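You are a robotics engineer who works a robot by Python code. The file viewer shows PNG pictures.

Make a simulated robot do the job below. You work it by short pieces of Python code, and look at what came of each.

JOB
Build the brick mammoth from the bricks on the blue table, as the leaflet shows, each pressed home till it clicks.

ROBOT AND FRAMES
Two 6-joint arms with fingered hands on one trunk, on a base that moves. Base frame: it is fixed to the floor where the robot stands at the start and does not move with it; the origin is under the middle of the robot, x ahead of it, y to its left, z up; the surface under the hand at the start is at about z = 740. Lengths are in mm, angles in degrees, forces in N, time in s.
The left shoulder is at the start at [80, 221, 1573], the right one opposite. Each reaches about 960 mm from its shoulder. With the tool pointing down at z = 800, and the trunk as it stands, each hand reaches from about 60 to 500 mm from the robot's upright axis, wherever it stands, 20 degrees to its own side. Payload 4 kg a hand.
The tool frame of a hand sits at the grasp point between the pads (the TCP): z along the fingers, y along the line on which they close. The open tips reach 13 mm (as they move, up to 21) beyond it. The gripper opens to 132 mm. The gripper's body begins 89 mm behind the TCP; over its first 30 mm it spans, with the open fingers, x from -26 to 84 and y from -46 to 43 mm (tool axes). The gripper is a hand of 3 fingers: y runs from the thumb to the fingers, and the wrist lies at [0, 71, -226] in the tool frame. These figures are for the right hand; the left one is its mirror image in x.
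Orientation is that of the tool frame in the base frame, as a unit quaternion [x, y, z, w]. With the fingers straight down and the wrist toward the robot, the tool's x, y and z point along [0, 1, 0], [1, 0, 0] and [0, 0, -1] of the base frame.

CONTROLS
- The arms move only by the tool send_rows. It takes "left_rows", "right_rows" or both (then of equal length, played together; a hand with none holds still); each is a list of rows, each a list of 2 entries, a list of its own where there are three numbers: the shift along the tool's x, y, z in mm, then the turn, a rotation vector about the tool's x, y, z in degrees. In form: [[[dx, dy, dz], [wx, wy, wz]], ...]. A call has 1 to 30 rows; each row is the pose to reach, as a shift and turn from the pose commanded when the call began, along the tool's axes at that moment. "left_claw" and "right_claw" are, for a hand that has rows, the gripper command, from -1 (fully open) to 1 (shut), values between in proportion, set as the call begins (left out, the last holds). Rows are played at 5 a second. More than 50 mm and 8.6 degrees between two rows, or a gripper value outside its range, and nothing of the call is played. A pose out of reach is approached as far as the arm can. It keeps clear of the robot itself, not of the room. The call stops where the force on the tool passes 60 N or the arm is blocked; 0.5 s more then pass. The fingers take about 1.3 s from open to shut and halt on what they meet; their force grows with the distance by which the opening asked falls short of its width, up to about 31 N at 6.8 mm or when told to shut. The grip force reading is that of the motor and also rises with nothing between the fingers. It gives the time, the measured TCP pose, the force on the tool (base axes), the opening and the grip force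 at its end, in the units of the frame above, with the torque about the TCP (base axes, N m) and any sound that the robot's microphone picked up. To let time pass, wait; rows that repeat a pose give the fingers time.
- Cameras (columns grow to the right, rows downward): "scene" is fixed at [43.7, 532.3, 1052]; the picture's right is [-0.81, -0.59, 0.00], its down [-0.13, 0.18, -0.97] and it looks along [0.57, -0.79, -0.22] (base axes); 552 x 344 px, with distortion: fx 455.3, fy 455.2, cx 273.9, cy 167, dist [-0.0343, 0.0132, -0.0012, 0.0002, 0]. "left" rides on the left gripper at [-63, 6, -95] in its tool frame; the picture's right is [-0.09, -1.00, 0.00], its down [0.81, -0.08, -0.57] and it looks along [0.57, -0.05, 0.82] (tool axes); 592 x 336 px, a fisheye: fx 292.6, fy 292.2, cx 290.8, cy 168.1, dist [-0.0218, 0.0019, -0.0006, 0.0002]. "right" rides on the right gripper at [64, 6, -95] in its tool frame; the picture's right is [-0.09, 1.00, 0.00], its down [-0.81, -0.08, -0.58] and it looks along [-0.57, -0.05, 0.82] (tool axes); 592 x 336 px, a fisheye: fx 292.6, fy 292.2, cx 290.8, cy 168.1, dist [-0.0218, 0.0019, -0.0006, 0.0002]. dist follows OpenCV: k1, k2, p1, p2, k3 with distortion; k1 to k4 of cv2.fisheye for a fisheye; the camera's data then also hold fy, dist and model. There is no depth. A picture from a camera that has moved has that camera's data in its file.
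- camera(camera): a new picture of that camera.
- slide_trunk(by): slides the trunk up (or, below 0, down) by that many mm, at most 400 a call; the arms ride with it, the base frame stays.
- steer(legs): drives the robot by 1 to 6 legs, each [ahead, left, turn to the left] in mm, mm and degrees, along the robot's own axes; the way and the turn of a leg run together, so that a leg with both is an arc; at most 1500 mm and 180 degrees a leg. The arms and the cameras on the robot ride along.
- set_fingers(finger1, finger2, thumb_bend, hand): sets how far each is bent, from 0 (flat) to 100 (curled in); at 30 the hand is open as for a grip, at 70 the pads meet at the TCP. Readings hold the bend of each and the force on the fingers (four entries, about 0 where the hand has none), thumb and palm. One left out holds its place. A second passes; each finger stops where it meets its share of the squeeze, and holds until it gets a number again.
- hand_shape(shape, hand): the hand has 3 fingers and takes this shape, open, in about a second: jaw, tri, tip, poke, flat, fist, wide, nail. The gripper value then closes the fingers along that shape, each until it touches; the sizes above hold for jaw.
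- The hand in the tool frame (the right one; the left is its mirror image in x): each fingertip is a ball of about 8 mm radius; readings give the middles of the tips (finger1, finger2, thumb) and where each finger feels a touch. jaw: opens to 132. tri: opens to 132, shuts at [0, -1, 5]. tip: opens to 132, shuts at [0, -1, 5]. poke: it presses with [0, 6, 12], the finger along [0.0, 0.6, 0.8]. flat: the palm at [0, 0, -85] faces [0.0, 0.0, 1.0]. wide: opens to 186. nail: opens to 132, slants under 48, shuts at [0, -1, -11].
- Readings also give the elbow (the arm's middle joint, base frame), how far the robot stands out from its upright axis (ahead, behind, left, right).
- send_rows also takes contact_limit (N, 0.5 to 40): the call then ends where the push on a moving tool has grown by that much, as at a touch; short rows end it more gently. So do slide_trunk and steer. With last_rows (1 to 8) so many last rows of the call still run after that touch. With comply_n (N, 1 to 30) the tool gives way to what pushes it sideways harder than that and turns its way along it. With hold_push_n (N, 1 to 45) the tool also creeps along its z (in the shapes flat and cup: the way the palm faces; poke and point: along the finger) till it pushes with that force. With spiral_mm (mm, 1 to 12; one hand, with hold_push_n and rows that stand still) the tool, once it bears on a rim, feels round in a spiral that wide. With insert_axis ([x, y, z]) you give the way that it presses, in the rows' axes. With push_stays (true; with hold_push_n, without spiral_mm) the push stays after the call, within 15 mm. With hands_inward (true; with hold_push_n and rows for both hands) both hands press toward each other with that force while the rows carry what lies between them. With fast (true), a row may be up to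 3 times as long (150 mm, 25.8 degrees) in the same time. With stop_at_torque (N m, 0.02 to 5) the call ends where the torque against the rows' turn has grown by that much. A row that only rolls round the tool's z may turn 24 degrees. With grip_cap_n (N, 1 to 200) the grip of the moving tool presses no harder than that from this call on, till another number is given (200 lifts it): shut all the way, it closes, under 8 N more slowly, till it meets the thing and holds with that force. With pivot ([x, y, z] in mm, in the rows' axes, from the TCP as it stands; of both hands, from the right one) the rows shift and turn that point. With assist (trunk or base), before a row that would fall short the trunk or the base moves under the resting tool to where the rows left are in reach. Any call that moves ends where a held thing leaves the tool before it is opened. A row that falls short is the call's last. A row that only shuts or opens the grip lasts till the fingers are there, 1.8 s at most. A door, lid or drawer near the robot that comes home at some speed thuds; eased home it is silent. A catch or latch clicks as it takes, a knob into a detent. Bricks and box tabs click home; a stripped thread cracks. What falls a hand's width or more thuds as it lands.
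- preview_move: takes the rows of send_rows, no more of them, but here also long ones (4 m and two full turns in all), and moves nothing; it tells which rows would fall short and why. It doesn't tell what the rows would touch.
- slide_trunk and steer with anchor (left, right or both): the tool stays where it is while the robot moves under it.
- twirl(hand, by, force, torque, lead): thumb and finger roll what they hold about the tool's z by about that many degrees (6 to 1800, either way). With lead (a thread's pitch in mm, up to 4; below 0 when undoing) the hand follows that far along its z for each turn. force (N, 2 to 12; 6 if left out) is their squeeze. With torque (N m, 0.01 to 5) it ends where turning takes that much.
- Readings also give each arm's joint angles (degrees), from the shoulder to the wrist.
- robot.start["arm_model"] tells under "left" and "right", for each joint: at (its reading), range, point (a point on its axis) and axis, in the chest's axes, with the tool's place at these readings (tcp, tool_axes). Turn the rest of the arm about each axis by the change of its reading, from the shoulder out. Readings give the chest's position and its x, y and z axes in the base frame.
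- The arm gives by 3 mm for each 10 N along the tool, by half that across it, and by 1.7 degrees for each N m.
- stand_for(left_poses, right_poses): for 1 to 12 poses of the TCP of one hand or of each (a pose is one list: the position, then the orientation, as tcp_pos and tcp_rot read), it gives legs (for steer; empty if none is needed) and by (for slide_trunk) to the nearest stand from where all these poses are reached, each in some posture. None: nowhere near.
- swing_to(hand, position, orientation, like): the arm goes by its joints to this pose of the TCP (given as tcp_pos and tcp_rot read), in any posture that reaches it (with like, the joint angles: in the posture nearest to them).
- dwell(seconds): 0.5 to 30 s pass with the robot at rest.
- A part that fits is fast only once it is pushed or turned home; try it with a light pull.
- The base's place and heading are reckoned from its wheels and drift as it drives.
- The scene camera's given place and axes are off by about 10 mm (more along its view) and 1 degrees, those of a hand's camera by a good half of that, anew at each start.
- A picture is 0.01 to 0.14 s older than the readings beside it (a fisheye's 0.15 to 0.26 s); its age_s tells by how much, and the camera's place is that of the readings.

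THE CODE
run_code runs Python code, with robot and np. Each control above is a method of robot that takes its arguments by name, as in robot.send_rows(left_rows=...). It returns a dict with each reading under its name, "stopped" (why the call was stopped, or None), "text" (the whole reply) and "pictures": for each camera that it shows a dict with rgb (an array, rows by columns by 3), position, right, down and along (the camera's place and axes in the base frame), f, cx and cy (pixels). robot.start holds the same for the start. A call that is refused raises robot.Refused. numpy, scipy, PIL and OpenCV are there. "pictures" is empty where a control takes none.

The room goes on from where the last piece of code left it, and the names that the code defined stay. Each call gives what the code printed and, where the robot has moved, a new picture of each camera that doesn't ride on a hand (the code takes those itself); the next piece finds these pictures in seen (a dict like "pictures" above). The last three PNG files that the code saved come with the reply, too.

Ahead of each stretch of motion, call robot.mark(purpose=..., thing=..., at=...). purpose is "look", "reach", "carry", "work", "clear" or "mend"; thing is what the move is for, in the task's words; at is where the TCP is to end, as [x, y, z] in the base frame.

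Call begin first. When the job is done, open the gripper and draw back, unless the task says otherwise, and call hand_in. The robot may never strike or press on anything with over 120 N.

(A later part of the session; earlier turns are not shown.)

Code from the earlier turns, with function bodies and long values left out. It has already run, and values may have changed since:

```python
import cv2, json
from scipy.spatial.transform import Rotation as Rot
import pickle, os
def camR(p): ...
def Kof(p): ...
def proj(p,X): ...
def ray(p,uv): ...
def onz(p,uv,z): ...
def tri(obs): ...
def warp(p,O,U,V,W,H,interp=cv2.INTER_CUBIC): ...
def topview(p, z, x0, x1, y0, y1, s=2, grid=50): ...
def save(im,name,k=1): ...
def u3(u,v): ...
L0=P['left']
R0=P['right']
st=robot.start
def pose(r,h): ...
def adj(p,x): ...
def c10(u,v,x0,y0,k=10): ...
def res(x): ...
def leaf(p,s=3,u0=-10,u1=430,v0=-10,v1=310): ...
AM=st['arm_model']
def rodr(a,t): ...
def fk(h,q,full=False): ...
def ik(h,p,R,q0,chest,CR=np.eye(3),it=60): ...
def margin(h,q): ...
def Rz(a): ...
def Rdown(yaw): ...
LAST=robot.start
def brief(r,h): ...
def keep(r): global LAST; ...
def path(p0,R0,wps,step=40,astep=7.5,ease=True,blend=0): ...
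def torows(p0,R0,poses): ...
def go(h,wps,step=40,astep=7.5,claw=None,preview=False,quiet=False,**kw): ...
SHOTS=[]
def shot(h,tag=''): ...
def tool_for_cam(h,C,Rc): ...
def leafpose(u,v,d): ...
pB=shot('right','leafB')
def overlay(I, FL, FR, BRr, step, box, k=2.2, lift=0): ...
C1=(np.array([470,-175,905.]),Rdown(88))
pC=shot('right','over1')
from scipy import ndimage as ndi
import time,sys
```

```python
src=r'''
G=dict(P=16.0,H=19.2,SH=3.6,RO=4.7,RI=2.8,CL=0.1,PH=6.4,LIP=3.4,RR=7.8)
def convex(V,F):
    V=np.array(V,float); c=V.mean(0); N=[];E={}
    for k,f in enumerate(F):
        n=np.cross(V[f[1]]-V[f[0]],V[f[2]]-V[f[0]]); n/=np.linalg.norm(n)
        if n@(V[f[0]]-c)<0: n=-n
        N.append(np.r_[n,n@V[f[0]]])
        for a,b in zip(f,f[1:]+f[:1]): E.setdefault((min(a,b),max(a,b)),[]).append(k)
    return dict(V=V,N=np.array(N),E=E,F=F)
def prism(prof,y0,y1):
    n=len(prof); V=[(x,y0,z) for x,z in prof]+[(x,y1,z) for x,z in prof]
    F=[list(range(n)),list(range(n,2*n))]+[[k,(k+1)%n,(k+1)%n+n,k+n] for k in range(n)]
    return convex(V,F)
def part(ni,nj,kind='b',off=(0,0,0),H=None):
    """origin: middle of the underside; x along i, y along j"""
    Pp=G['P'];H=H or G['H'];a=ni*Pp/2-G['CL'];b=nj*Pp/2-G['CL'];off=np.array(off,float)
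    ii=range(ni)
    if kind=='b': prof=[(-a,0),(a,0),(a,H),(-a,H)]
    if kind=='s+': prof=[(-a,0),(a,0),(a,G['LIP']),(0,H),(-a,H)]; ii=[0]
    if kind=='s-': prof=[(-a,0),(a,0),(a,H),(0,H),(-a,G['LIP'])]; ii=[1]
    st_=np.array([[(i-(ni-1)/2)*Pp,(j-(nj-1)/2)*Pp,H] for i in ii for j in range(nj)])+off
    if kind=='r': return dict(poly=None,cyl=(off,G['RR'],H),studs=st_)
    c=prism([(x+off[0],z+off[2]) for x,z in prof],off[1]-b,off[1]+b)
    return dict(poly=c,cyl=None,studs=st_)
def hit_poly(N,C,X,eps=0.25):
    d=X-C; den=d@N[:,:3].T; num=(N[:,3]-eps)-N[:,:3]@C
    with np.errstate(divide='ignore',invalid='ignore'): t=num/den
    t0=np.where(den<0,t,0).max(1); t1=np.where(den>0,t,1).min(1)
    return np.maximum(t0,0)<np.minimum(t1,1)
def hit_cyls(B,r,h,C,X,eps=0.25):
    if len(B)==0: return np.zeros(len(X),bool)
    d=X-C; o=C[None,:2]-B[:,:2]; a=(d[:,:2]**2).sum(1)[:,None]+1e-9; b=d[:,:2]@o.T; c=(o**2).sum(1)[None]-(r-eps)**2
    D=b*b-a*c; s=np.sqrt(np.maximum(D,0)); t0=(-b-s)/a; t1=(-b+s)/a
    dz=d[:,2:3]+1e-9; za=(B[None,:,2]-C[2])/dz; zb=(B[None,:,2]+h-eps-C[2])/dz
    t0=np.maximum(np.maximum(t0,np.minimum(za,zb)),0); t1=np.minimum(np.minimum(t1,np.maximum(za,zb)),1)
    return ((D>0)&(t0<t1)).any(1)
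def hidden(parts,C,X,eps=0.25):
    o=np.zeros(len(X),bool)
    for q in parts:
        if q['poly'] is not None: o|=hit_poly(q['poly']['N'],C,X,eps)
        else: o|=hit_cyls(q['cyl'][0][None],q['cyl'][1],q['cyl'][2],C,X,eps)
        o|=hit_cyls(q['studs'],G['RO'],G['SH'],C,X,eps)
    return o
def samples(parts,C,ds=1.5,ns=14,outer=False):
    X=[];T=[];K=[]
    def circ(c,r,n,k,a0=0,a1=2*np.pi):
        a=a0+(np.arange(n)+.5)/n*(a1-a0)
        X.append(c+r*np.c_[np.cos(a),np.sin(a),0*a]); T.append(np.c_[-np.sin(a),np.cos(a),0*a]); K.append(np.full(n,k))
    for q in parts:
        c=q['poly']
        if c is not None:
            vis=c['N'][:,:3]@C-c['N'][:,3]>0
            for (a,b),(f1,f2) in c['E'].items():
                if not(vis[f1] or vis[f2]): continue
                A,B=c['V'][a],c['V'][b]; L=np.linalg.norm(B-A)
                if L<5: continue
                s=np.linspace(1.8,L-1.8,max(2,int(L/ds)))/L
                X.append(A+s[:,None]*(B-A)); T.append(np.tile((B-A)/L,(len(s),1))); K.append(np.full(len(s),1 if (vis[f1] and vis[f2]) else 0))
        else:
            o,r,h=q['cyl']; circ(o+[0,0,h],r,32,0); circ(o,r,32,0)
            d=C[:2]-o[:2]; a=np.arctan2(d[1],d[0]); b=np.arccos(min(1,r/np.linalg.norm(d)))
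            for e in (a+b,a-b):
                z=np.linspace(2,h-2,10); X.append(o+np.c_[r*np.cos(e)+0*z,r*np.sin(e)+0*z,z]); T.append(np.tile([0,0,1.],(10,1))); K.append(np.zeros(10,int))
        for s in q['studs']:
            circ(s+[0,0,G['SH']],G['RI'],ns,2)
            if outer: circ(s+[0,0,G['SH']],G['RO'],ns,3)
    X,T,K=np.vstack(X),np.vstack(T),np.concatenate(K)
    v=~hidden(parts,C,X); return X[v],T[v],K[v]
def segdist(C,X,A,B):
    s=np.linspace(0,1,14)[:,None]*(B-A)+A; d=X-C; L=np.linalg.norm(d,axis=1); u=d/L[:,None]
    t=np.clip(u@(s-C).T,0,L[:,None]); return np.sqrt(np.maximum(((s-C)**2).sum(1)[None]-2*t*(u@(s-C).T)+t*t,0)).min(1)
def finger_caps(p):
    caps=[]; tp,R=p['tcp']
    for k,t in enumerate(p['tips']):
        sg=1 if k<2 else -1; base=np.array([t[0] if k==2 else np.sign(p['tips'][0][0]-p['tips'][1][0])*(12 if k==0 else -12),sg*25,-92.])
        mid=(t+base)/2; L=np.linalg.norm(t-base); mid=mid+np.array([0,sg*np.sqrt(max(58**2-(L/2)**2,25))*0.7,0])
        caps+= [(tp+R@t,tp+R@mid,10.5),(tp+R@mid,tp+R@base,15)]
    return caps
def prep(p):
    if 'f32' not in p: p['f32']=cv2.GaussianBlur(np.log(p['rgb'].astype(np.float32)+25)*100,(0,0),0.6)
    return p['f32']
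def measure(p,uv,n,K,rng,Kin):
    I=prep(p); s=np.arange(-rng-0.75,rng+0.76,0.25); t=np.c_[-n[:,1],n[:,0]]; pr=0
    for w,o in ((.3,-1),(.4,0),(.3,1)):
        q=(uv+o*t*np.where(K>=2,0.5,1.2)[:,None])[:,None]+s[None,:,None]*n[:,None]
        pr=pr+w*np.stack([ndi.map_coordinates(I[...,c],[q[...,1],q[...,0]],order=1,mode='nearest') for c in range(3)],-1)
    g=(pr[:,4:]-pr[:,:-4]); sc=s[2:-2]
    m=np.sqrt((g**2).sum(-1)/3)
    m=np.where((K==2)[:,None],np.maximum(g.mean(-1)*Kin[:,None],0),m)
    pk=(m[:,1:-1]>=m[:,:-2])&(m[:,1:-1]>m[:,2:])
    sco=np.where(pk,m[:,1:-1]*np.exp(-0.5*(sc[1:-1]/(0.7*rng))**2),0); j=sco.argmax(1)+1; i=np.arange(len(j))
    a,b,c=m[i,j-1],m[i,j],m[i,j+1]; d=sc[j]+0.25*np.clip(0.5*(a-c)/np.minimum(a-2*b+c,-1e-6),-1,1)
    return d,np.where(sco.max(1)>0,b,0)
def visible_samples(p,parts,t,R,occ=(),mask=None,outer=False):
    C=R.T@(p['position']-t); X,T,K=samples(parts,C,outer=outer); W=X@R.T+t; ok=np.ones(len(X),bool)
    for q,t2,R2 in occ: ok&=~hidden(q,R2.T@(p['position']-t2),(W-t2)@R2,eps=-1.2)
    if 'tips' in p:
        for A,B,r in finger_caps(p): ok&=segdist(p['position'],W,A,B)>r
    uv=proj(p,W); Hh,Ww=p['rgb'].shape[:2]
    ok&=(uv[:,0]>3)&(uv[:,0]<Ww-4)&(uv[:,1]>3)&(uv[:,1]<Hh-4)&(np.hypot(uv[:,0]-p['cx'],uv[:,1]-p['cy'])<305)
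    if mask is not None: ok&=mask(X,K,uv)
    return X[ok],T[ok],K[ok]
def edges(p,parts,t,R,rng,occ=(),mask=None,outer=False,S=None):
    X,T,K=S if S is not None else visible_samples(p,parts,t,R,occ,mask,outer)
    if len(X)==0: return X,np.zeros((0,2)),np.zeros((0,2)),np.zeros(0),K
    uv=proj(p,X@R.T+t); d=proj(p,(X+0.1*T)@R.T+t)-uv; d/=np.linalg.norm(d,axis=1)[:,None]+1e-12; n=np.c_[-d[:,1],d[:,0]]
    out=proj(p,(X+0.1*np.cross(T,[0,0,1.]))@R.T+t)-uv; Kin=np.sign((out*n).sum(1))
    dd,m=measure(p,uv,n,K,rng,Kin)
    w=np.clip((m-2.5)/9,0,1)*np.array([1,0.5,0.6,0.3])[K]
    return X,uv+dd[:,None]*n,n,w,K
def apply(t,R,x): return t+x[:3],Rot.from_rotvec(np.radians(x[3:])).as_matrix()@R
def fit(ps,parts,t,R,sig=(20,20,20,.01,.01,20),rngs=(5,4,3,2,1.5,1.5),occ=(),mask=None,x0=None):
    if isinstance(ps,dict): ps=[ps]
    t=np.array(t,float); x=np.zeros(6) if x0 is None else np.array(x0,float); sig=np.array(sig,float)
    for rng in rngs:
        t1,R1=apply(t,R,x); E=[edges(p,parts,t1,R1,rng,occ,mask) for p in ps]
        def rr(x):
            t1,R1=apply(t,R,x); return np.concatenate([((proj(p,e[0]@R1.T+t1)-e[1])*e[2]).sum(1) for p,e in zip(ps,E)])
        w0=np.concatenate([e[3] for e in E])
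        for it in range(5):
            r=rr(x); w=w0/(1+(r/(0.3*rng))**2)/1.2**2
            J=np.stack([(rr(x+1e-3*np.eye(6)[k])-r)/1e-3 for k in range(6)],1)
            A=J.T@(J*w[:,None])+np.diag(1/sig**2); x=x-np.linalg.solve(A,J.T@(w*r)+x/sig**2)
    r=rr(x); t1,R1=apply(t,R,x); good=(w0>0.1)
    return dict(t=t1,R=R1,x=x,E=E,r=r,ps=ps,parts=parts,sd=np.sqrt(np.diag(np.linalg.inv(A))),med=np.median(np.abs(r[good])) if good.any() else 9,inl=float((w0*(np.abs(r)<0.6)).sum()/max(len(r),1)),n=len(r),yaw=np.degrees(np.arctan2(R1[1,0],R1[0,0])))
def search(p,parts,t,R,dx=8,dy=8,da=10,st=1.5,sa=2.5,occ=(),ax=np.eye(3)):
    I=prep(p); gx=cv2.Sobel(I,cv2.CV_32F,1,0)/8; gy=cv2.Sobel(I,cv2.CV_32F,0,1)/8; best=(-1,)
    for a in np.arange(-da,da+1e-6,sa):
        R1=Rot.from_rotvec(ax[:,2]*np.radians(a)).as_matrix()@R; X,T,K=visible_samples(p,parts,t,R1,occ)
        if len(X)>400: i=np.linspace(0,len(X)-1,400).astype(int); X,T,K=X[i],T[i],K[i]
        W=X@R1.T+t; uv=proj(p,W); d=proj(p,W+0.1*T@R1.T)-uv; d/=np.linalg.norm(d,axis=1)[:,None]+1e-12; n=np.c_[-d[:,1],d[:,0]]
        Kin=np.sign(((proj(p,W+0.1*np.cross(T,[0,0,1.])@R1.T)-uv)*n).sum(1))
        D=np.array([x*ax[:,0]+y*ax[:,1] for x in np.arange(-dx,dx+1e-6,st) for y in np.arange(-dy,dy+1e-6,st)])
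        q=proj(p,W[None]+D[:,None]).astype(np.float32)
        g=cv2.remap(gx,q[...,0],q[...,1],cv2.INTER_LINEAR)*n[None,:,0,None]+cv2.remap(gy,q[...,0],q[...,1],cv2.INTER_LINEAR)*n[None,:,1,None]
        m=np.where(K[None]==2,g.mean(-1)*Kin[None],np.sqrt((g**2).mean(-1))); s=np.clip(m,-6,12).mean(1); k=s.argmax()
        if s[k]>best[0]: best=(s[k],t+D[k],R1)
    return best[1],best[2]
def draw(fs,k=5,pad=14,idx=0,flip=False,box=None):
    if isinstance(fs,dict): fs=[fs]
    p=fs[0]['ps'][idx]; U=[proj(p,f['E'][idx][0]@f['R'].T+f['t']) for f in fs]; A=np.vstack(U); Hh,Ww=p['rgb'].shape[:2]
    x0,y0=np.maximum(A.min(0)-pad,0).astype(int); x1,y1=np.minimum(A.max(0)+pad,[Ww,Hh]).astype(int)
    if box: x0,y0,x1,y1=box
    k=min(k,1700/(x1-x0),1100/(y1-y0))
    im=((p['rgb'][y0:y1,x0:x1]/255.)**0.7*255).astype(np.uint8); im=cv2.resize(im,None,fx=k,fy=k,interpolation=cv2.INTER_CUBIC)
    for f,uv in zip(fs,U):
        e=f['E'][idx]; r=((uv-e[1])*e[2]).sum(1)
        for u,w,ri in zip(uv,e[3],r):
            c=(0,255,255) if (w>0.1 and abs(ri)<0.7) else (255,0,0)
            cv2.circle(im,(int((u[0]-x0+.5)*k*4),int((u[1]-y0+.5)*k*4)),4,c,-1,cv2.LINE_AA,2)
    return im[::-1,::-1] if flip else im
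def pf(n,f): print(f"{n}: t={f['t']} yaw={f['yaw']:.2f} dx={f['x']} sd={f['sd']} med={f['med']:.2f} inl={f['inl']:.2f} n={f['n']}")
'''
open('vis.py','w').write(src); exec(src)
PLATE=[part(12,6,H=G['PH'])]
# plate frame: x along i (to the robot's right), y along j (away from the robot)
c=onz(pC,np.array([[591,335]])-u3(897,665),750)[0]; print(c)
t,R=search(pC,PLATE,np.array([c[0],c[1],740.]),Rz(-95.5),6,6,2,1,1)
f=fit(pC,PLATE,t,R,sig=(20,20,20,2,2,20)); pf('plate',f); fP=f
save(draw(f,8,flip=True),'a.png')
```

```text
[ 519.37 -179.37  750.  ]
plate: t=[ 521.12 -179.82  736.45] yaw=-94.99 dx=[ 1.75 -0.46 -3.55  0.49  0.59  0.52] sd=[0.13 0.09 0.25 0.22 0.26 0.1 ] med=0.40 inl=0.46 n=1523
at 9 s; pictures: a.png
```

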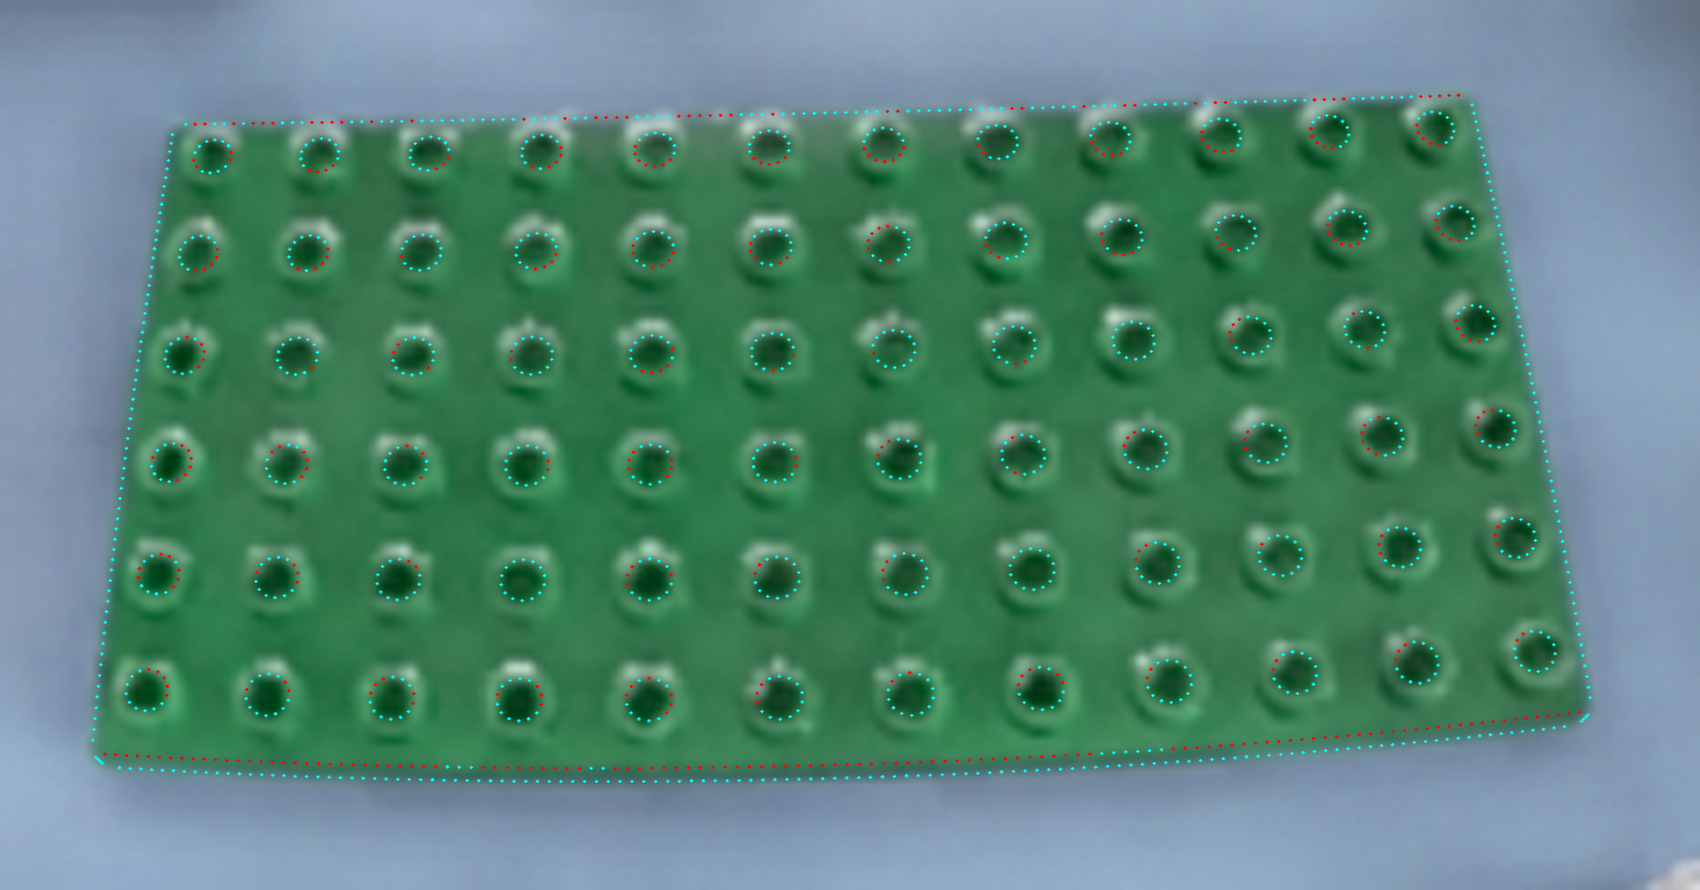

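```python
src=open('vis.py').read()
src=src.replace("cv2.GaussianBlur(np.log(p['rgb'].astype(np.float32)+25)*100,(0,0),0.6)","cv2.GaussianBlur(p['rgb'].astype(np.float32),(0,0),0.6)")
src=src.replace("    pk=(m[:,1:-1]>=","    m=m*(100/(pr.mean((1,2))+40))[:,None]\n    pk=(m[:,1:-1]>=")
src=src.replace("    def rr(x):","    def rr(x):")
open('vis.py','w').write(src); exec(src)
for p in SHOTS+[L0,R0]: p.pop('f32',None)
for h,p in (('left',L0),('right',R0)): p['tcp']=pose(st,h); p['h']=h; p['tips']=np.array(st[h+'_fingertips']); p['base']=st['robot x, y, heading']; p['tag']='start'
fP=fit(pC,PLATE,fP['t'],fP['R'],sig=(20,20,20,2,2,20)); pf('plate',fP)
BR={ # name:(ni,nj,kind,x,y,yaw of part x, pictures)
'A_br24':(2,4,'b',629,-72,-8,[pC]),'black':(2,4,'b',630,-175,11,[pC,pB]),'B_br12':(1,2,'b',650,-242,90,[pC,pB]),
'C_or':(2,4,'s-',521,-30,-91,[pC]),'sl24':(2,4,'s+',432,-142,-6,[pC]),'D_wh':(6,1,'b',434,-15,90,[pC]),
'tan22':(2,2,'b',447,77,0,[pC,L0]),'br23':(3,2,'b',469,138,-4,[pC,L0]),'E_br28':(8,2,'b',548,56,16,[pC,L0]),
'F_rd':(1,1,'r',432,-271,0,[pC]),'tan24':(2,4,'b',445,-344,94,[pC]),'G_grey':(2,4,'b',483,-446,36,[pC,R0]),
'H_wh':(6,1,'b',543,-455,-86,[pC,R0]),'I_br24':(2,4,'b',538,-361,92,[pC]),'J_grey':(2,4,'b',680,80,-30,[L0]),'K_br28':(8,2,'b',853,-253,-82,[pC])}
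FS={}
for n,(a,b,k,x,y,yw,ps) in BR.items():
    pt=[part(a,b,k)]
    for p in ps:
        t,R=search(p,pt,np.array([x,y,738.]),Rz(yw),9,9,0 if k=='r' else 9,1,3)
        f=fit(p,pt,t,R,sig=(20,20,1.5,.01,.01,20 if k!='r' else .01),rngs=(3,2,1.5,1.5)); pf(n+' '+p['tag']+p['h'],f); FS.setdefault(id(p),[]).append(f)
save(draw(FS[id(pC)],3,flip=True),'a.png');save(draw(FS[id(L0)],5),'b.png');save(draw(FS[id(R0)],7),'c.png')
```

```text
plate: t=[ 520.9  -179.81  737.06] yaw=-94.98 dx=[-0.21  0.01  0.61  0.07 -0.1   0.  ] sd=[0.13 0.08 0.24 0.2  0.25 0.09] med=0.28 inl=0.55 n=1523
A_br24 over1right: t=[629.34 -69.22 737.24] yaw=-9.08 dx=[ 0.34 -0.22 -0.76 -0.    0.   -1.08] sd=[0.91 0.4  1.08 0.01 0.01 0.54] med=0.21 inl=0.46 n=337
black over1right: t=[ 629.85 -174.57  737.37] yaw=11.94 dx=[ 0.85  0.43 -0.63  0.   -0.   -2.06] sd=[0.87 0.18 1.01 0.01 0.01 0.55] med=0.27 inl=0.48 n=337
black leafBright: t=[ 631.4  -171.38  737.05] yaw=11.60 dx=[ 0.4   0.62 -0.95 -0.    0.    0.6 ] sd=[0.52 0.82 0.8  0.01 0.01 0.48] med=0.27 inl=0.61 n=333
B_br12 over1right: t=[ 652.42 -242.41  737.88] yaw=89.07 dx=[ 1.42 -0.41 -0.12 -0.   -0.    2.07] sd=[1.42 0.46 1.43 0.01 0.01 1.14] med=0.21 inl=0.52 n=155
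B_br12 leafBright: t=[ 654.38 -240.73  737.48] yaw=89.03 dx=[ 0.38 -0.73 -0.52 -0.    0.   -3.97] sd=[0.95 0.99 1.3  0.01 0.01 1.7 ] med=0.22 inl=0.44 n=157
C_or over1right: t=[526.   -30.   737.57] yaw=-88.09 dx=[ 0.   -0.   -0.43  0.    0.   -0.09] sd=[0.53 0.55 1.08 0.01 0.01 0.49] med=0.21 inl=0.48 n=252
sl24 over1right: t=[ 431.39 -143.9   737.7 ] yaw=-9.97 dx=[ 0.39  0.1  -0.3   0.   -0.   -0.97] sd=[0.18 0.18 0.95 0.01 0.01 0.39] med=0.24 inl=0.68 n=187
D_wh over1right: t=[434.08 -15.87 738.59] yaw=88.64 dx=[ 0.08  0.13  0.59  0.   -0.   -1.36] sd=[0.15 0.62 1.   0.01 0.01 0.18] med=0.26 inl=0.64 n=339
tan22 over1right: t=[447.73  77.41 737.9 ] yaw=0.90 dx=[-0.27  0.41 -0.1   0.   -0.    0.9 ] sd=[0.28 1.27 1.25 0.01 0.01 0.93] med=0.19 inl=0.55 n=215
tan22 startleft: t=[450.35  80.04 738.2 ] yaw=0.79 dx=[0.35 0.04 0.2  0.   0.   3.79] sd=[0.55 0.37 1.25 0.01 0.01 1.02] med=0.22 inl=0.52 n=218
br23 over1right: t=[469.09 139.12 737.76] yaw=-7.49 dx=[ 0.09  0.12 -0.24 -0.    0.   -0.49] sd=[0.35 1.37 1.13 0.01 0.01 0.86] med=0.19 inl=0.66 n=231
br23 startleft: t=[472.5  141.46 738.52] yaw=-7.51 dx=[ 0.5  -0.54  0.52 -0.   -0.   -0.51] sd=[0.39 0.54 1.07 0.01 0.01 0.62] med=0.18 inl=0.63 n=276
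E_br28 over1right: t=[548.49  54.24 737.74] yaw=16.59 dx=[-0.51  0.24 -0.26 -0.   -0.    0.59] sd=[0.44 1.01 1.11 0.01 0.01 0.45] med=0.22 inl=0.58 n=295
E_br28 startleft: t=[552.13  56.16 741.03] yaw=16.26 dx=[ 0.13 -0.84  3.03 -0.   -0.    0.26] sd=[0.14 0.14 0.61 0.01 0.01 0.13] med=0.24 inl=0.66 n=545
F_rd over1right: t=[ 432.31 -273.01  737.87] yaw=-0.00 dx=[-0.69 -0.01 -0.13 -0.    0.   -0.  ] sd=[0.24 0.65 1.43 0.01 0.01 0.01] med=0.15 inl=0.75 n=84
tan24 over1right: t=[ 444.55 -344.03  737.11] yaw=96.32 dx=[ 0.55 -0.03 -0.89  0.    0.   -0.68] sd=[0.21 0.7  0.97 0.01 0.01 0.46] med=0.21 inl=0.55 n=304
G_grey over1right: t=[ 484.15 -444.67  736.87] yaw=35.69 dx=[ 1.15 -0.67 -1.13  0.    0.   -0.31] sd=[0.38 1.28 1.18 0.01 0.01 0.54] med=0.43 inl=0.41 n=330
G_grey startright: t=[ 481.41 -443.9   735.99] yaw=35.57 dx=[-0.59  0.1  -2.01  0.   -0.   -0.43] sd=[0.24 0.31 1.01 0.01 0.01 0.44] med=0.24 inl=0.53 n=304
H_wh over1right: t=[ 544.81 -456.17  737.09] yaw=-85.03 dx=[ 0.81 -0.17 -0.91  0.   -0.    0.97] sd=[0.68 1.44 1.24 0.01 0.01 0.3 ] med=0.25 inl=0.56 n=332
H_wh startright: t=[ 542.93 -455.59  737.35] yaw=-85.36 dx=[-0.07  0.41 -0.65  0.    0.    0.64] sd=[0.12 0.4  1.11 0.01 0.01 0.21] med=0.18 inl=0.73 n=264
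I_br24 over1right: t=[ 539.6  -361.61  736.62] yaw=90.94 dx=[ 0.6  -0.61 -1.38  0.    0.   -1.06] sd=[0.57 0.9  1.26 0.01 0.01 0.62] med=0.22 inl=0.63 n=181
J_grey startleft: t=[678.36  89.88 738.94] yaw=-31.62 dx=[-0.64  0.88  0.94  0.   -0.    1.38] sd=[0.46 0.36 1.09 0.01 0.01 0.4 ] med=0.33 inl=0.48 n=337
K_br28 over1right: t=[ 872.07 -253.12  735.82] yaw=-81.15 dx=[10.07 -2.12 -2.18  0.    0.   -2.15] sd=[1.73 0.42 0.95 0.01 0.01 0.57] med=0.24 inl=0.46 n=538
at 9 s; pictures: a.png, b.png, c.png
```

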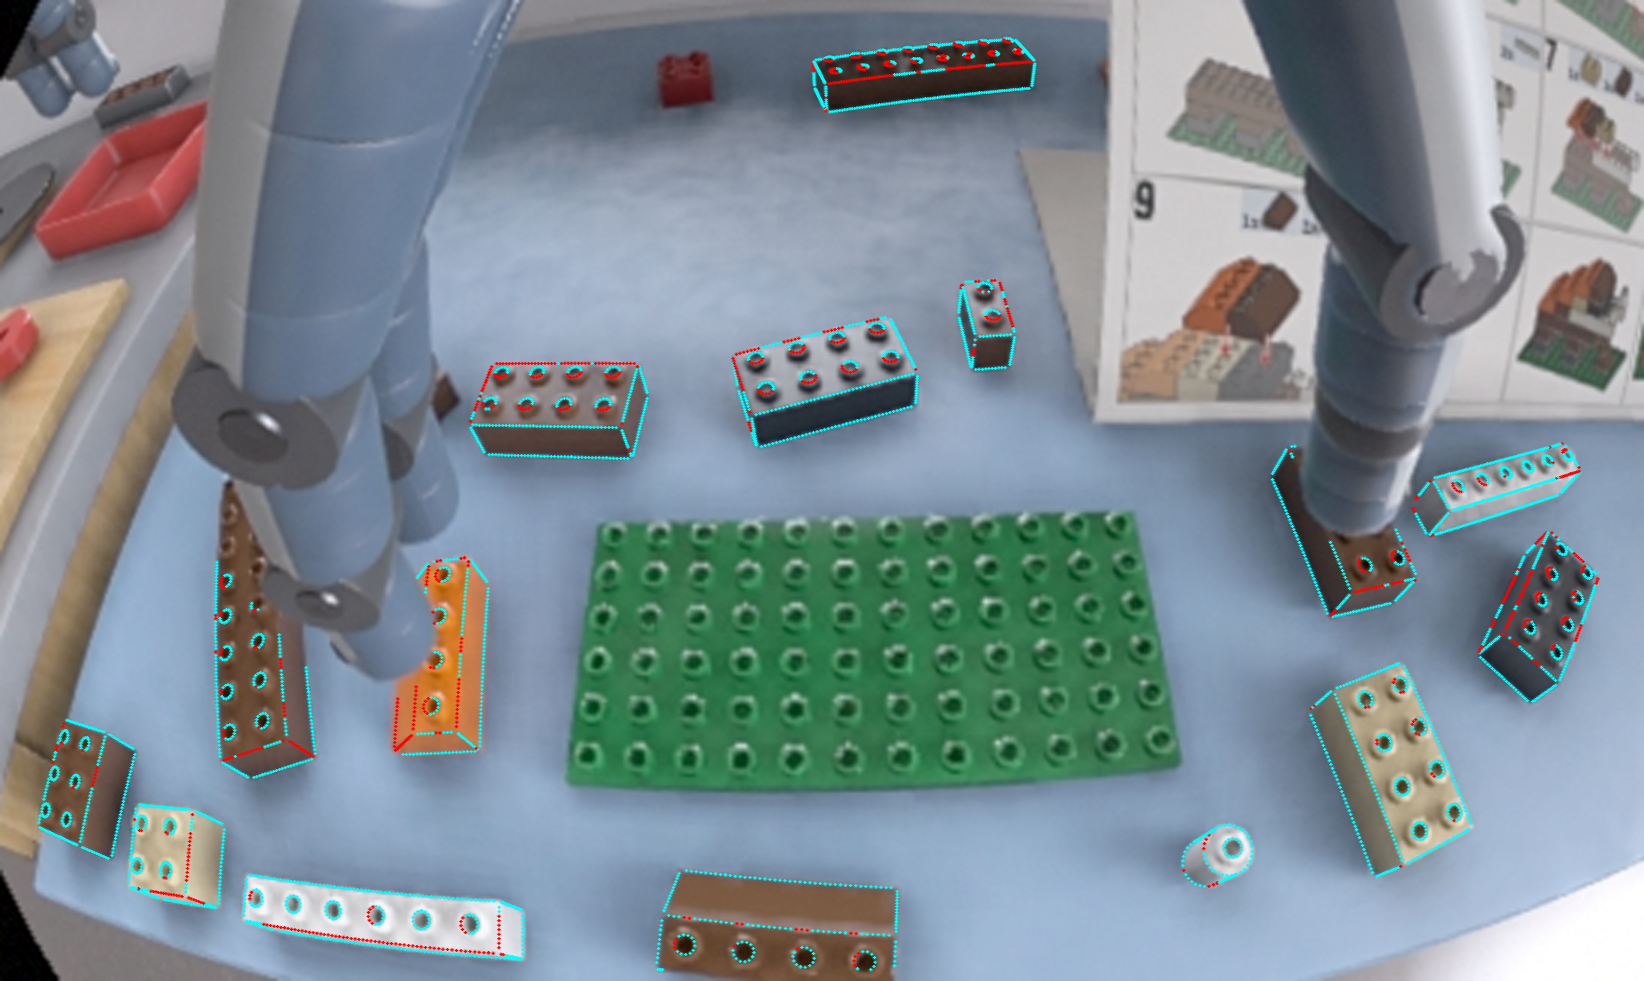

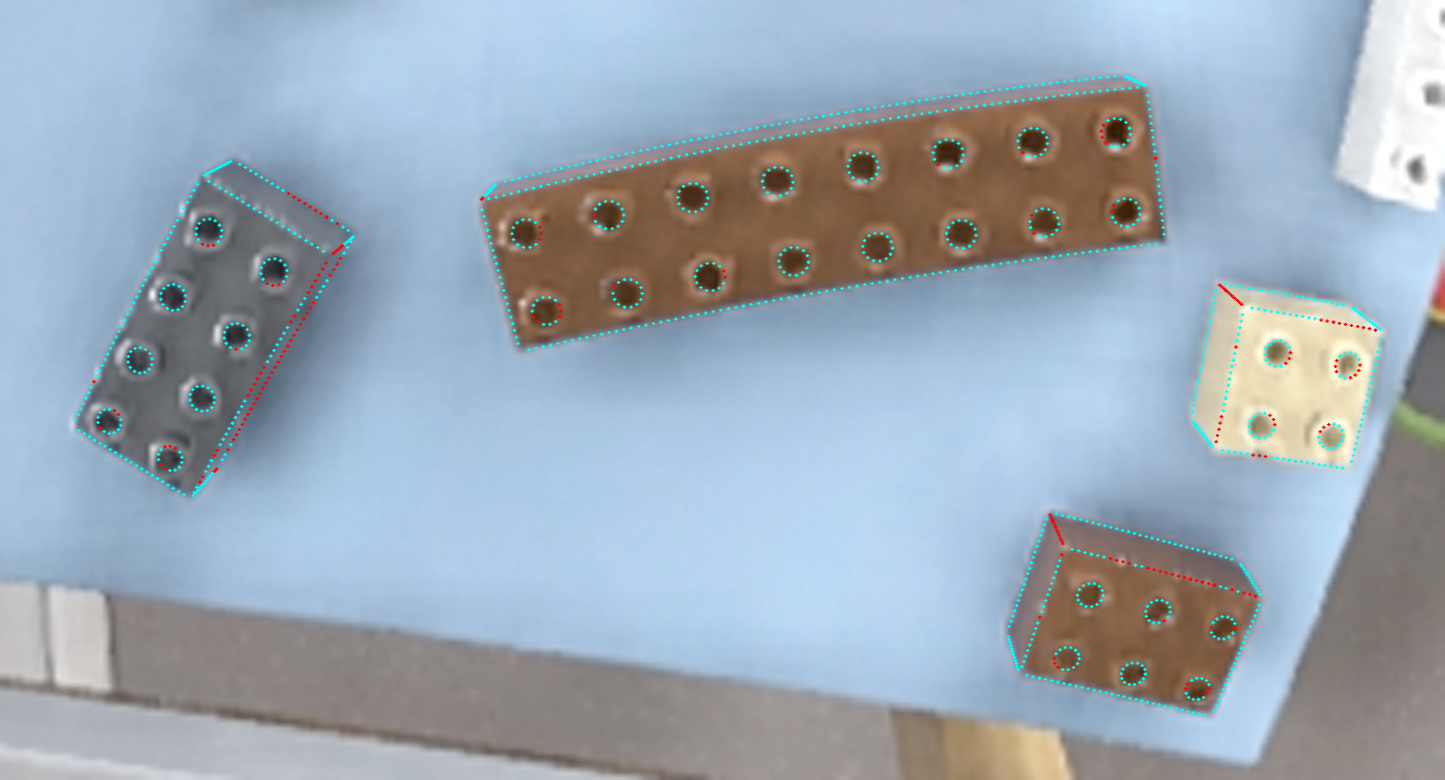

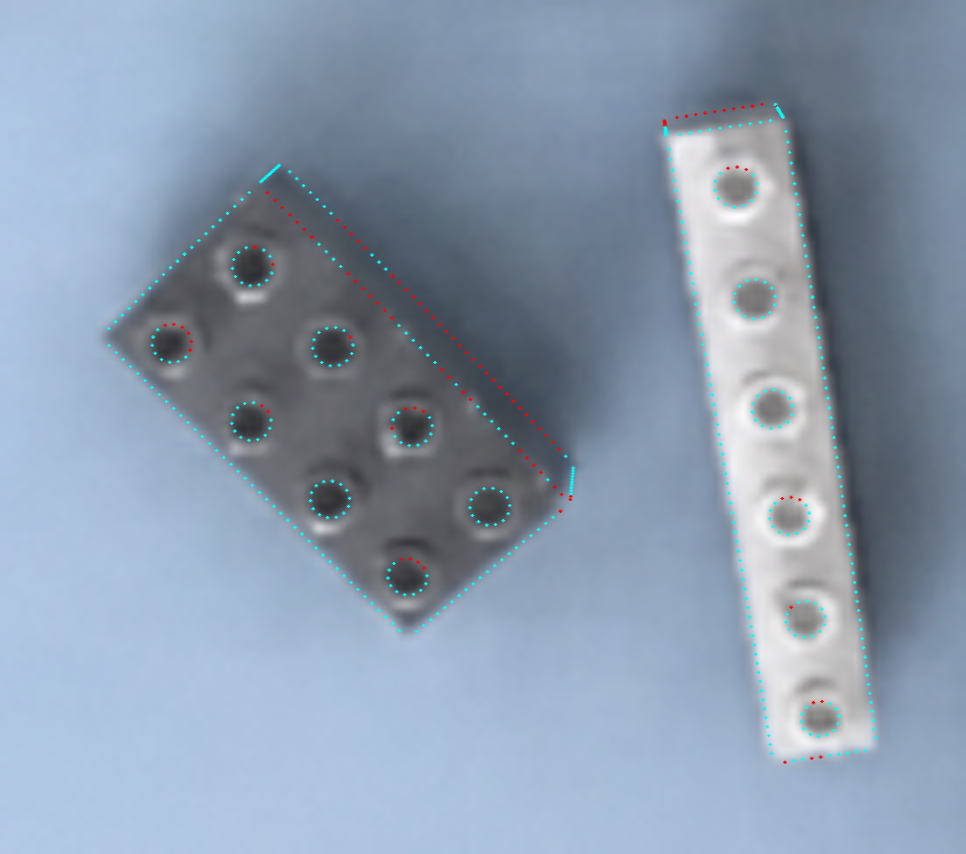

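```python
def ik_an(h,p,R,chest,head=0):
    """both wrist postures, seeded analytically, elbow as now"""
    m=AM[h]; CR=Rz(head); pc=CR.T@(np.asarray(p,float)-chest); Rc=CR.T@R
    p0,R0_=fk(h,m['at']); w0=R0_.T@(np.array(m['point'][5])-p0); w=pc+Rc@w0
    sh=np.array(m['point'][1]); el=np.array(m['point'][3]); wr=np.array(m['point'][5])
    L1=np.linalg.norm(el-sh);L2=np.linalg.norm(wr-el); d=w-sh; D=np.linalg.norm(d)
    if D>L1+L2-1: return []
    az=np.degrees(np.arctan2(d[1],d[0])); 
    def ang(v,u): return np.degrees(np.arctan2(v@u,-v[2]))
    u0=(wr-sh)*[1,1,0];u0/=np.linalg.norm(u0); a10=ang(el-sh,u0); a20=ang(wr-el,u0)-a10
    bend=180-np.degrees(np.arccos((L1**2+L2**2-D*D)/(2*L1*L2))); b=np.degrees(np.arccos((L1**2+D*D-L2**2)/(2*L1*D)))
    a1=np.degrees(np.arctan2(np.hypot(d[0],d[1]),-d[2]))-b
    q=np.array(m['at'],float); q[0]=az*(1 if h=='left' else -1); q[1]+=a1-a10; q[3]+=bend-a20
    q[4]=0;q[5]=0;q[6]=0; _,Ra,pts,axs=fk(h,q,True)
    a5,a6,a7=axs[3:]; sg=np.sign(a5@a7); B=np.array([np.cross(a6,a5),a6,a5]).T
    M=B.T@Rc@Ra.T@B; e=Rot.from_matrix(M).as_euler('ZYZ',degrees=True); out=[]
    wrap=lambda a:(a+180)%360-180
    for a,b_,c in (e,(e[0]+180,-e[1],e[2]+180)):
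        qq=q.copy(); qq[4]=wrap(a);qq[5]=b_;qq[6]=wrap(c*sg); out.append(qq)
    return out
for h in ['left','right']:
    print(ik_an(h,*pose(LAST,h),np.array(LAST['chest position'])),LAST[h+'_joint angles'])
def bestm(h,p,R,b,dz):
    s=ik_an(h,p,R,np.array([b[0]+4,b[1],1573+dz]),b[2]); s=[q for q in s if q[5]<0]
    return max([margin(h,q) for q in s]) if s else -99
for b in [(150,-150,0),(200,-180,0),(250,-180,0),(300,-200,0)]:
    print('stand',b)
    for dz in [0,-80,-160]:
        for h in ['right','left']:
            print('  dz',dz,h,{yw:(int(bestm(h,[521,-180,760],Rdown(yw),b,dz)),int(bestm(h,[521,-180,890],Rdown(yw),b,dz))) for yw in (-185,-95,-5,85)})
```

```text
[array([ -15.62,   36.59,    0.  ,   37.5 , -169.11,  112.92, -163.47]), array([ -15.62,   36.59,    0.  ,   37.5 ,   10.89, -112.92,   16.53])] [-15.5, 35.9, 0.0, 39.3, 10.8, -113.7, 16.4]
[array([-16.51,   4.7 ,   0.  ,  79.14, 142.16,  96.87, 107.91]), array([-16.51,   4.7 ,   0.  ,  79.14, -37.84, -96.87, -72.09])] [-16.9, 4.5, 0.0, 79.9, -38.1, -97.1, -72.0]
stand (150, -150, 0)
  dz 0 right {-185: (58, 50), -95: (55, 48), -5: (25, 0), 85: (31, 4)}
  dz 0 left {-185: (51, 46), -95: (-99, 7), -5: (-99, 0), 85: (47, 47)}
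  dz -80 right {-185: (56, 38), -95: (54, 37), -5: (8, -12), 85: (13, -7)}
  dz -80 left {-185: (53, 39), -95: (15, -5), -5: (10, -12), 85: (54, 36)}
  dz -160 right {-185: (47, 25), -95: (44, 26), -5: (-5, -24), 85: (0, -18)}
  dz -160 left {-185: (43, 31), -95: (2, -15), -5: (-4, -23), 85: (43, 25)}
stand (200, -180, 0)
  dz 0 right {-185: (54, 51), -95: (61, 50), -5: (27, 2), 85: (27, 0)}
  dz 0 left {-185: (55, 50), -95: (29, 4), -5: (26, -1), 85: (59, 47)}
  dz -80 right {-185: (54, 36), -95: (54, 36), -5: (10, -9), 85: (9, -11)}
  dz -80 left {-185: (53, 35), -95: (12, -7), -5: (7, -13), 85: (54, 37)}
  dz -160 right {-185: (45, 24), -95: (45, 23), -5: (-2, -21), 85: (-4, -23)}
  dz -160 left {-185: (44, 23), -95: (0, -18), -5: (-5, -25), 85: (43, 25)}
stand (250, -180, 0)
  dz 0 right {-185: (45, 45), -95: (55, 45), -5: (26, 3), 85: (22, -2)}
  dz 0 left {-185: (46, 46), -95: (24, 0), -5: (24, 0), 85: (56, 47)}
  dz -80 right {-185: (45, 33), -95: (48, 31), -5: (11, -7), 85: (6, -14)}
  dz -80 left {-185: (46, 32), -95: (8, -11), -5: (8, -11), 85: (49, 32)}
  dz -160 right {-185: (42, 20), -95: (40, 18), -5: (0, -18), 85: (-6, -26)}
  dz -160 left {-185: (41, 19), -95: (-3, -22), -5: (-4, -23), 85: (41, 19)}
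stand (300, -200, 0)
  dz 0 right {-185: (33, 33), -95: (52, 39), -5: (29, 8), 85: (20, -4)}
  dz 0 left {-185: (37, 37), -95: (21, -1), -5: (23, 1), 85: (49, 39)}
  dz -80 right {-185: (33, 28), -95: (44, 29), -5: (15, -2), 85: (3, -17)}
  dz -80 left {-185: (37, 28), -95: (6, -13), -5: (9, -9), 85: (42, 27)}
  dz -160 right {-185: (33, 18), -95: (36, 16), -5: (4, -13), 85: (-9, -30)}
  dz -160 left {-185: (37, 15), -95: (-5, -25), -5: (-2, -21), 85: (36, 14)}
at 9 s; pictures: none, as the robot has not moved
```

```python
def p7(p,R): return [float(v) for v in p]+Rot.from_matrix(R).as_quat().tolist()
for b in [(240,-190),(290,-190),(330,-190)]:
    o=np.array([b[0],b[1],0.])
    print('stand',b)
    for h,nm,p,yw in [('right','plate',(521,-180,760),175),('right','plate hi',(521,-130,930),175),('left','plate',(521,-180,760),175),('left','plate hi',(521,-250,930),175),('right','sl24',(431,-144,755),80),('right','tan24',(445,-344,755),6),('right','rd',(432,-273,755),150),('left','tan22',(448,78,755),-90),('left','wh',(434,-16,755),-181)]:
        r=robot.stand_for(**{h+'_poses':[p7(np.array(p)-o,Rdown(yw))]})
        print('  ',h,nm,r['text'].replace('\n',' ')[:100],int(bestm(h,p,Rdown(yw),(*b,0),0)))
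```

```text
stand (240, -190)
   right plate legs: [] by: -100.0 46
   right plate hi legs: [] by: 0.0 38
   left plate legs: [] by: -100.0 49
   left plate hi legs: [] by: 0.0 42
   right sl24 legs: [[0.0, 75.0, 0.0]] by: -100.0 21
   right tan24 legs: [] by: -100.0 19
   right rd legs: [] by: -100.0 33
   left tan22 legs: [] by: -100.0 41
   left wh legs: [] by: -100.0 33
stand (290, -190)
   right plate legs: [] by: -100.0 36
   right plate hi legs: [] by: 0.0 32
   left plate legs: [] by: -100.0 38
   left plate hi legs: [] by: 0.0 33
   right sl24 legs: [[75.0, 75.0, 0.0]] by: -100.0 19
   right tan24 legs: [] by: -100.0 22
   right rd legs: [] by: -100.0 17
   left tan22 legs: [] by: -100.0 35
   left wh legs: [] by: -100.0 10
stand (330, -190)
   right plate legs: [] by: -100.0 27
   right plate hi legs: [] by: 0.0 25
   left plate legs: [] by: -100.0 28
   left plate hi legs: [] by: 0.0 25
   right sl24 legs: [[-75.0, 75.0, 0.0]] by: -100.0 19
   right tan24 legs: [] by: -100.0 25
   right rd legs: [] by: -100.0 4
   left tan22 legs: [] by: -100.0 31
   left wh legs: [[-75.0, 0.0, 0.0]] by: -100.0 -27
at 9 s; pictures: scene
```

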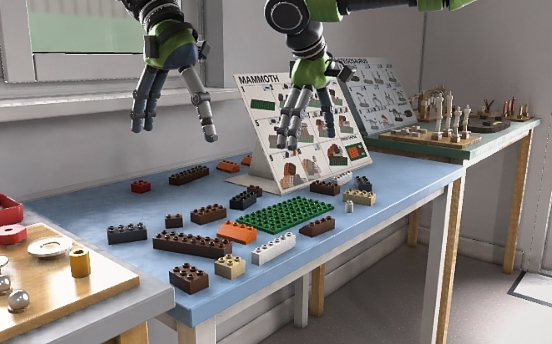

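```python
def resample(poses,n):
    if len(poses)==n: return poses
    return poses+[poses[-1]]*(n-len(poses))
def go2(wl,wr,step=40,astep=7.5,cl=None,cr=None,preview=False,**kw):
    pl,Rl=pose(LAST,'left');pr,Rr=pose(LAST,'right')
    a=path(pl,Rl,wl,step,astep); b=path(pr,Rr,wr,step,astep); n=max(len(a),len(b)); a=resample(a,n); b=resample(b,n)
    if preview:
        k=max(1,int(np.ceil(n/29))); r=robot.preview_move(left_rows=torows(pl,Rl,a[::k]+[a[-1]]),right_rows=torows(pr,Rr,b[::k]+[b[-1]])); print(n,r['text'][:700]); return r
    while a:
        d=dict(left_rows=torows(pl,Rl,a[:30]),right_rows=torows(pr,Rr,b[:30]))
        if cl is not None: d['left_claw']=cl
        if cr is not None: d['right_claw']=cr
        r=keep(robot.send_rows(**d,**kw))
        if r['stopped']: break
        (pl,Rl),(pr,Rr)=a[:30][-1],b[:30][-1]; a,b=a[30:],b[30:]
    brief(r,'left');brief(r,'right'); return r
WL=[([480,170,935],Rdown(-60)),([398,280,930],Rdown(-121.6))]; WR=[([499,-336,1115],Rot.from_euler('y',-4,degrees=True).as_matrix()@Rdown(88))]
go2(WL,WR,preview=True)
```

```text
18 left hand would fall short: row 2, 3, 4, 5, 6, 7, 8, 9, 10, 11, 12, 13, 14, 15, 16, 17, 18, 19 (row 2: joint 5 at its end (1 is at the shoulder); short by 15.0 mm and 6.0 degrees; another posture of the arm reaches the last pose; with assist the robot looks for a place from which the rows are in reach)
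left fingertips at the last pose, as now bent (base frame): [[349.0, 225.0, 925.0], [369.0, 212.0, 925.0], [437.0, 345.0, 926.0]]
right fingertips at the last pose, as now bent (base frame): [[490.0, -262.0, 1107.0], [514.0, -262.0, 1109.0], [496.0, -411.0, 1109.0]]
at 9 s; pictures: scene
```

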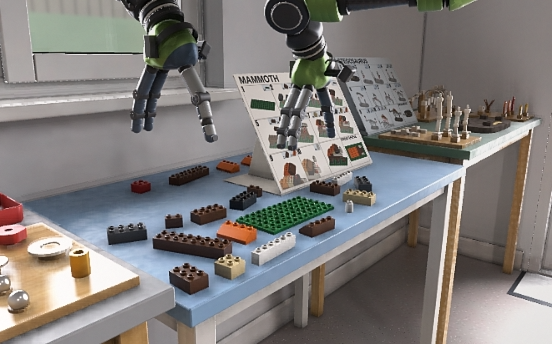

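```python
def chest_now(): return np.array(LAST['chest position'],float),LAST['robot x, y, heading'][2]
def shoulder(h):
    c,hd=chest_now(); return c+Rz(hd)@np.array(AM[h]['point'][1])
def lean(h,p,R,a):
    d=np.array(p,float)-shoulder(h); d[2]=0; d/=np.linalg.norm(d)
    return Rot.from_rotvec(np.radians(a)*np.cross([0,0,-1.],d)).as_matrix()@R
def qs(h,p,R,dz=0):
    c,hd=chest_now(); s=[q for q in ik_an(h,p,R,c+[0,0,dz],hd) if q[5]<0]; return s[0] if s else None
def check(h,wps,dz=0,start=None):
    poses=path(*(start or pose(LAST,h)),wps); out=[]
    for p,R in poses:
        q=qs(h,p,R,dz); out.append(int(margin(h,q)) if q is not None else -99)
    print(h,'margins',out,'last q',None if q is None else q.round())
WL=[([520,110,935],lean('left',[520,110,0],Rdown(-25),12)),([460,190,930],lean('left',[460,190,0],Rdown(-70),6)),([398,280,930],Rdown(-121.6))]
check('left',WL);check('right',WR)
r=go2(WL,WR,preview=True)
if 'every row' in r['text'] and 'short' not in r['text']:
    robot.mark(purpose='look',thing='bricks behind the leaflet',at=[779,-526,1115])
    go2(WL,WR)
```

```text
left margins [0, -1, -2, 0, 0, 0, 0, 2, 4, 7, 11, 15, 20, 25, 31, 36, 42, 43] last q [  -0.  -15.    0.  104.  -36.  -70. -114.]
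right margins [17, 15, 14, 12, 11, 10, 9, 8] last q [   6.    8.    0.  111.  -41. -106. -110.]
18 left hand would fall short: row 2, 3, 4, 5, 6, 7, 8, 9, 10, 11, 12, 13, 14, 15, 16, 17, 18, 19 (row 2: joint 5 at its end (1 is at the shoulder); short by 15.0 mm and 6.0 degrees; another posture of the arm reaches the last pose; with assist the robot looks for a place from which the rows are in reach)
left fingertips at the last pose, as now bent (base frame): [[349.0, 225.0, 925.0], [369.0, 212.0, 925.0], [437.0, 345.0, 926.0]]
right fingertips at the last pose, as now bent (base frame): [[490.0, -262.0, 1107.0], [514.0, -262.0, 1109.0], [496.0, -411.0, 1109.0]]
at 9 s; pictures: scene
```

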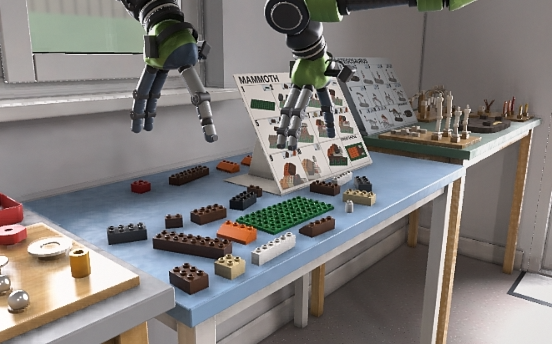

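```python
WL=[([580,85,925],lean('left',[570,85,0],Rdown(-8),14)),([540,160,915],lean('left',[540,160,0],Rdown(-50),16)),([398,280,930],Rdown(-121.6))]
check('left',WL)
r=go2(WL,WR,preview=True)
if 'every row' in r['text'] and 'short' not in r['text']:
    robot.mark(purpose='look',thing='bricks behind the leaflet',at=[779,-526,1115])
    go2(WL,WR)
```

```text
left margins [2, 5, 8, 7, 7, 8, 9, 11, 13, 14, 16, 19, 22, 25, 29, 33, 38, 43, 43] last q [  -0.  -15.    0.  104.  -36.  -70. -114.]
19 every row is in reach
left fingertips at the last pose, as now bent (base frame): [[349.0, 225.0, 925.0], [369.0, 212.0, 925.0], [437.0, 345.0, 926.0]]
right fingertips at the last pose, as now bent (base frame): [[490.0, -262.0, 1107.0], [514.0, -262.0, 1109.0], [496.0, -411.0, 1109.0]]
t=14.0 left pos=[397.  281.  930.8] yaw=-121.7 z=[0.002, 0.001, -1.0] F=[0.8, 0.2, 0.2] M=[-0.01, 0.0, -0.01] gap=131.8 grip=0.2 q=[0.1, -15.5, 0.0, 104.2, -35.8, -69.2, -114.4] stop=None
t=14.0 right pos=[ 497.7 -336.8 1112.8] yaw=88.1 z=[0.07, 0.005, -0.998] F=[-0.4, 0.1, -0.3] M=[0.02, 0.01, 0.0] gap=132.0 grip=0.1 q=[6.5, 7.6, 0.0, 111.3, -41.1, -106.3, -109.5] stop=None
at 14 s; pictures: scene
```

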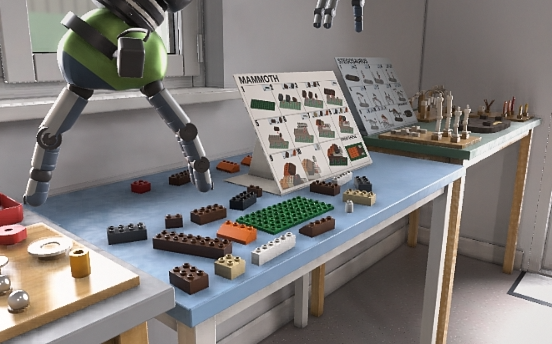

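```python
pL1=shot('left','pre'); pR1=shot('right','pre')
print(LAST['stands out'])
robot.mark(purpose='look',thing='bricks behind the leaflet',at=[779,-526,1115])
r=keep(robot.steer(legs=[[70,-160,0],[210,-30,0]])); print(r['text'])
pL2=shot('left','post'); pR2=shot('right','post')
save(pL2['rgb'][::-1,::-1],'a.png',3); save(pR2['rgb'][::-1,::-1],'b.png',3)
```

```text
[538.0, 290.0, 360.0, 423.0]
t: 17.8
left_tcp_pos: [675.8, 92.9, 929.8]
left_tcp_rot: [0.963, -0.271, 0.001, 0.0]
left_ft_force: [0.0, -0.3, 0.6]
left_wrist_torque: [0.02, -0.03, 0.02]
left_finger_gap: 131.8
left_gripper_force: 0.1
left_shape: jaw
left_bend: [30.0, 30.0, 30.0]
left_finger forces: [0.1, 0.0, 0.0, 0.1, 0.0, 0.0]
left_fingertips: [[-12.5, 74.7, 4.4], [11.5, 73.9, 4.7], [0.5, -75.5, 4.2]]
left_joint angles: [0.1, -15.5, 0.0, 104.1, -35.8, -69.1, -114.4]
left_elbow: [296.5, 28.9, 1200.8]
right_tcp_pos: [780.2, -526.5, 1113.0]
right_tcp_rot: [0.015, 0.999, 0.001, 0.036]
right_ft_force: [-1.1, -0.1, 0.1]
right_wrist_torque: [-0.02, -0.02, -0.01]
right_finger_gap: 132.0
right_gripper_force: 0.0
right_shape: jaw
right_bend: [30.0, 30.0, 30.0]
right_finger forces: [0.0, 0.1, 0.0, 0.0, 0.0, 0.1]
right_fingertips: [[12.0, 74.0, 5.3], [-12.0, 73.8, 4.8], [-0.6, -74.7, 4.5]]
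right_joint angles: [6.3, 7.6, 0.0, 111.4, -41.4, -106.3, -109.4]
right_elbow: [449.4, -425.3, 1205.2]
trunk travel left (down, up): [-826.0, 14.0]
robot x, y, heading: [278.2, -194.5, 0.3]
stands out: [537.0, 290.0, 360.0, 423.0]
chest position: [280.1, -192.0, 1573.1]
chest axes: [[1.0, 0.005, -0.0006], [-0.005, 1.0, 0.0], [0.0006, 0.0, 1.0]]
at 18 s; pictures: scene, a.png, b.png
```

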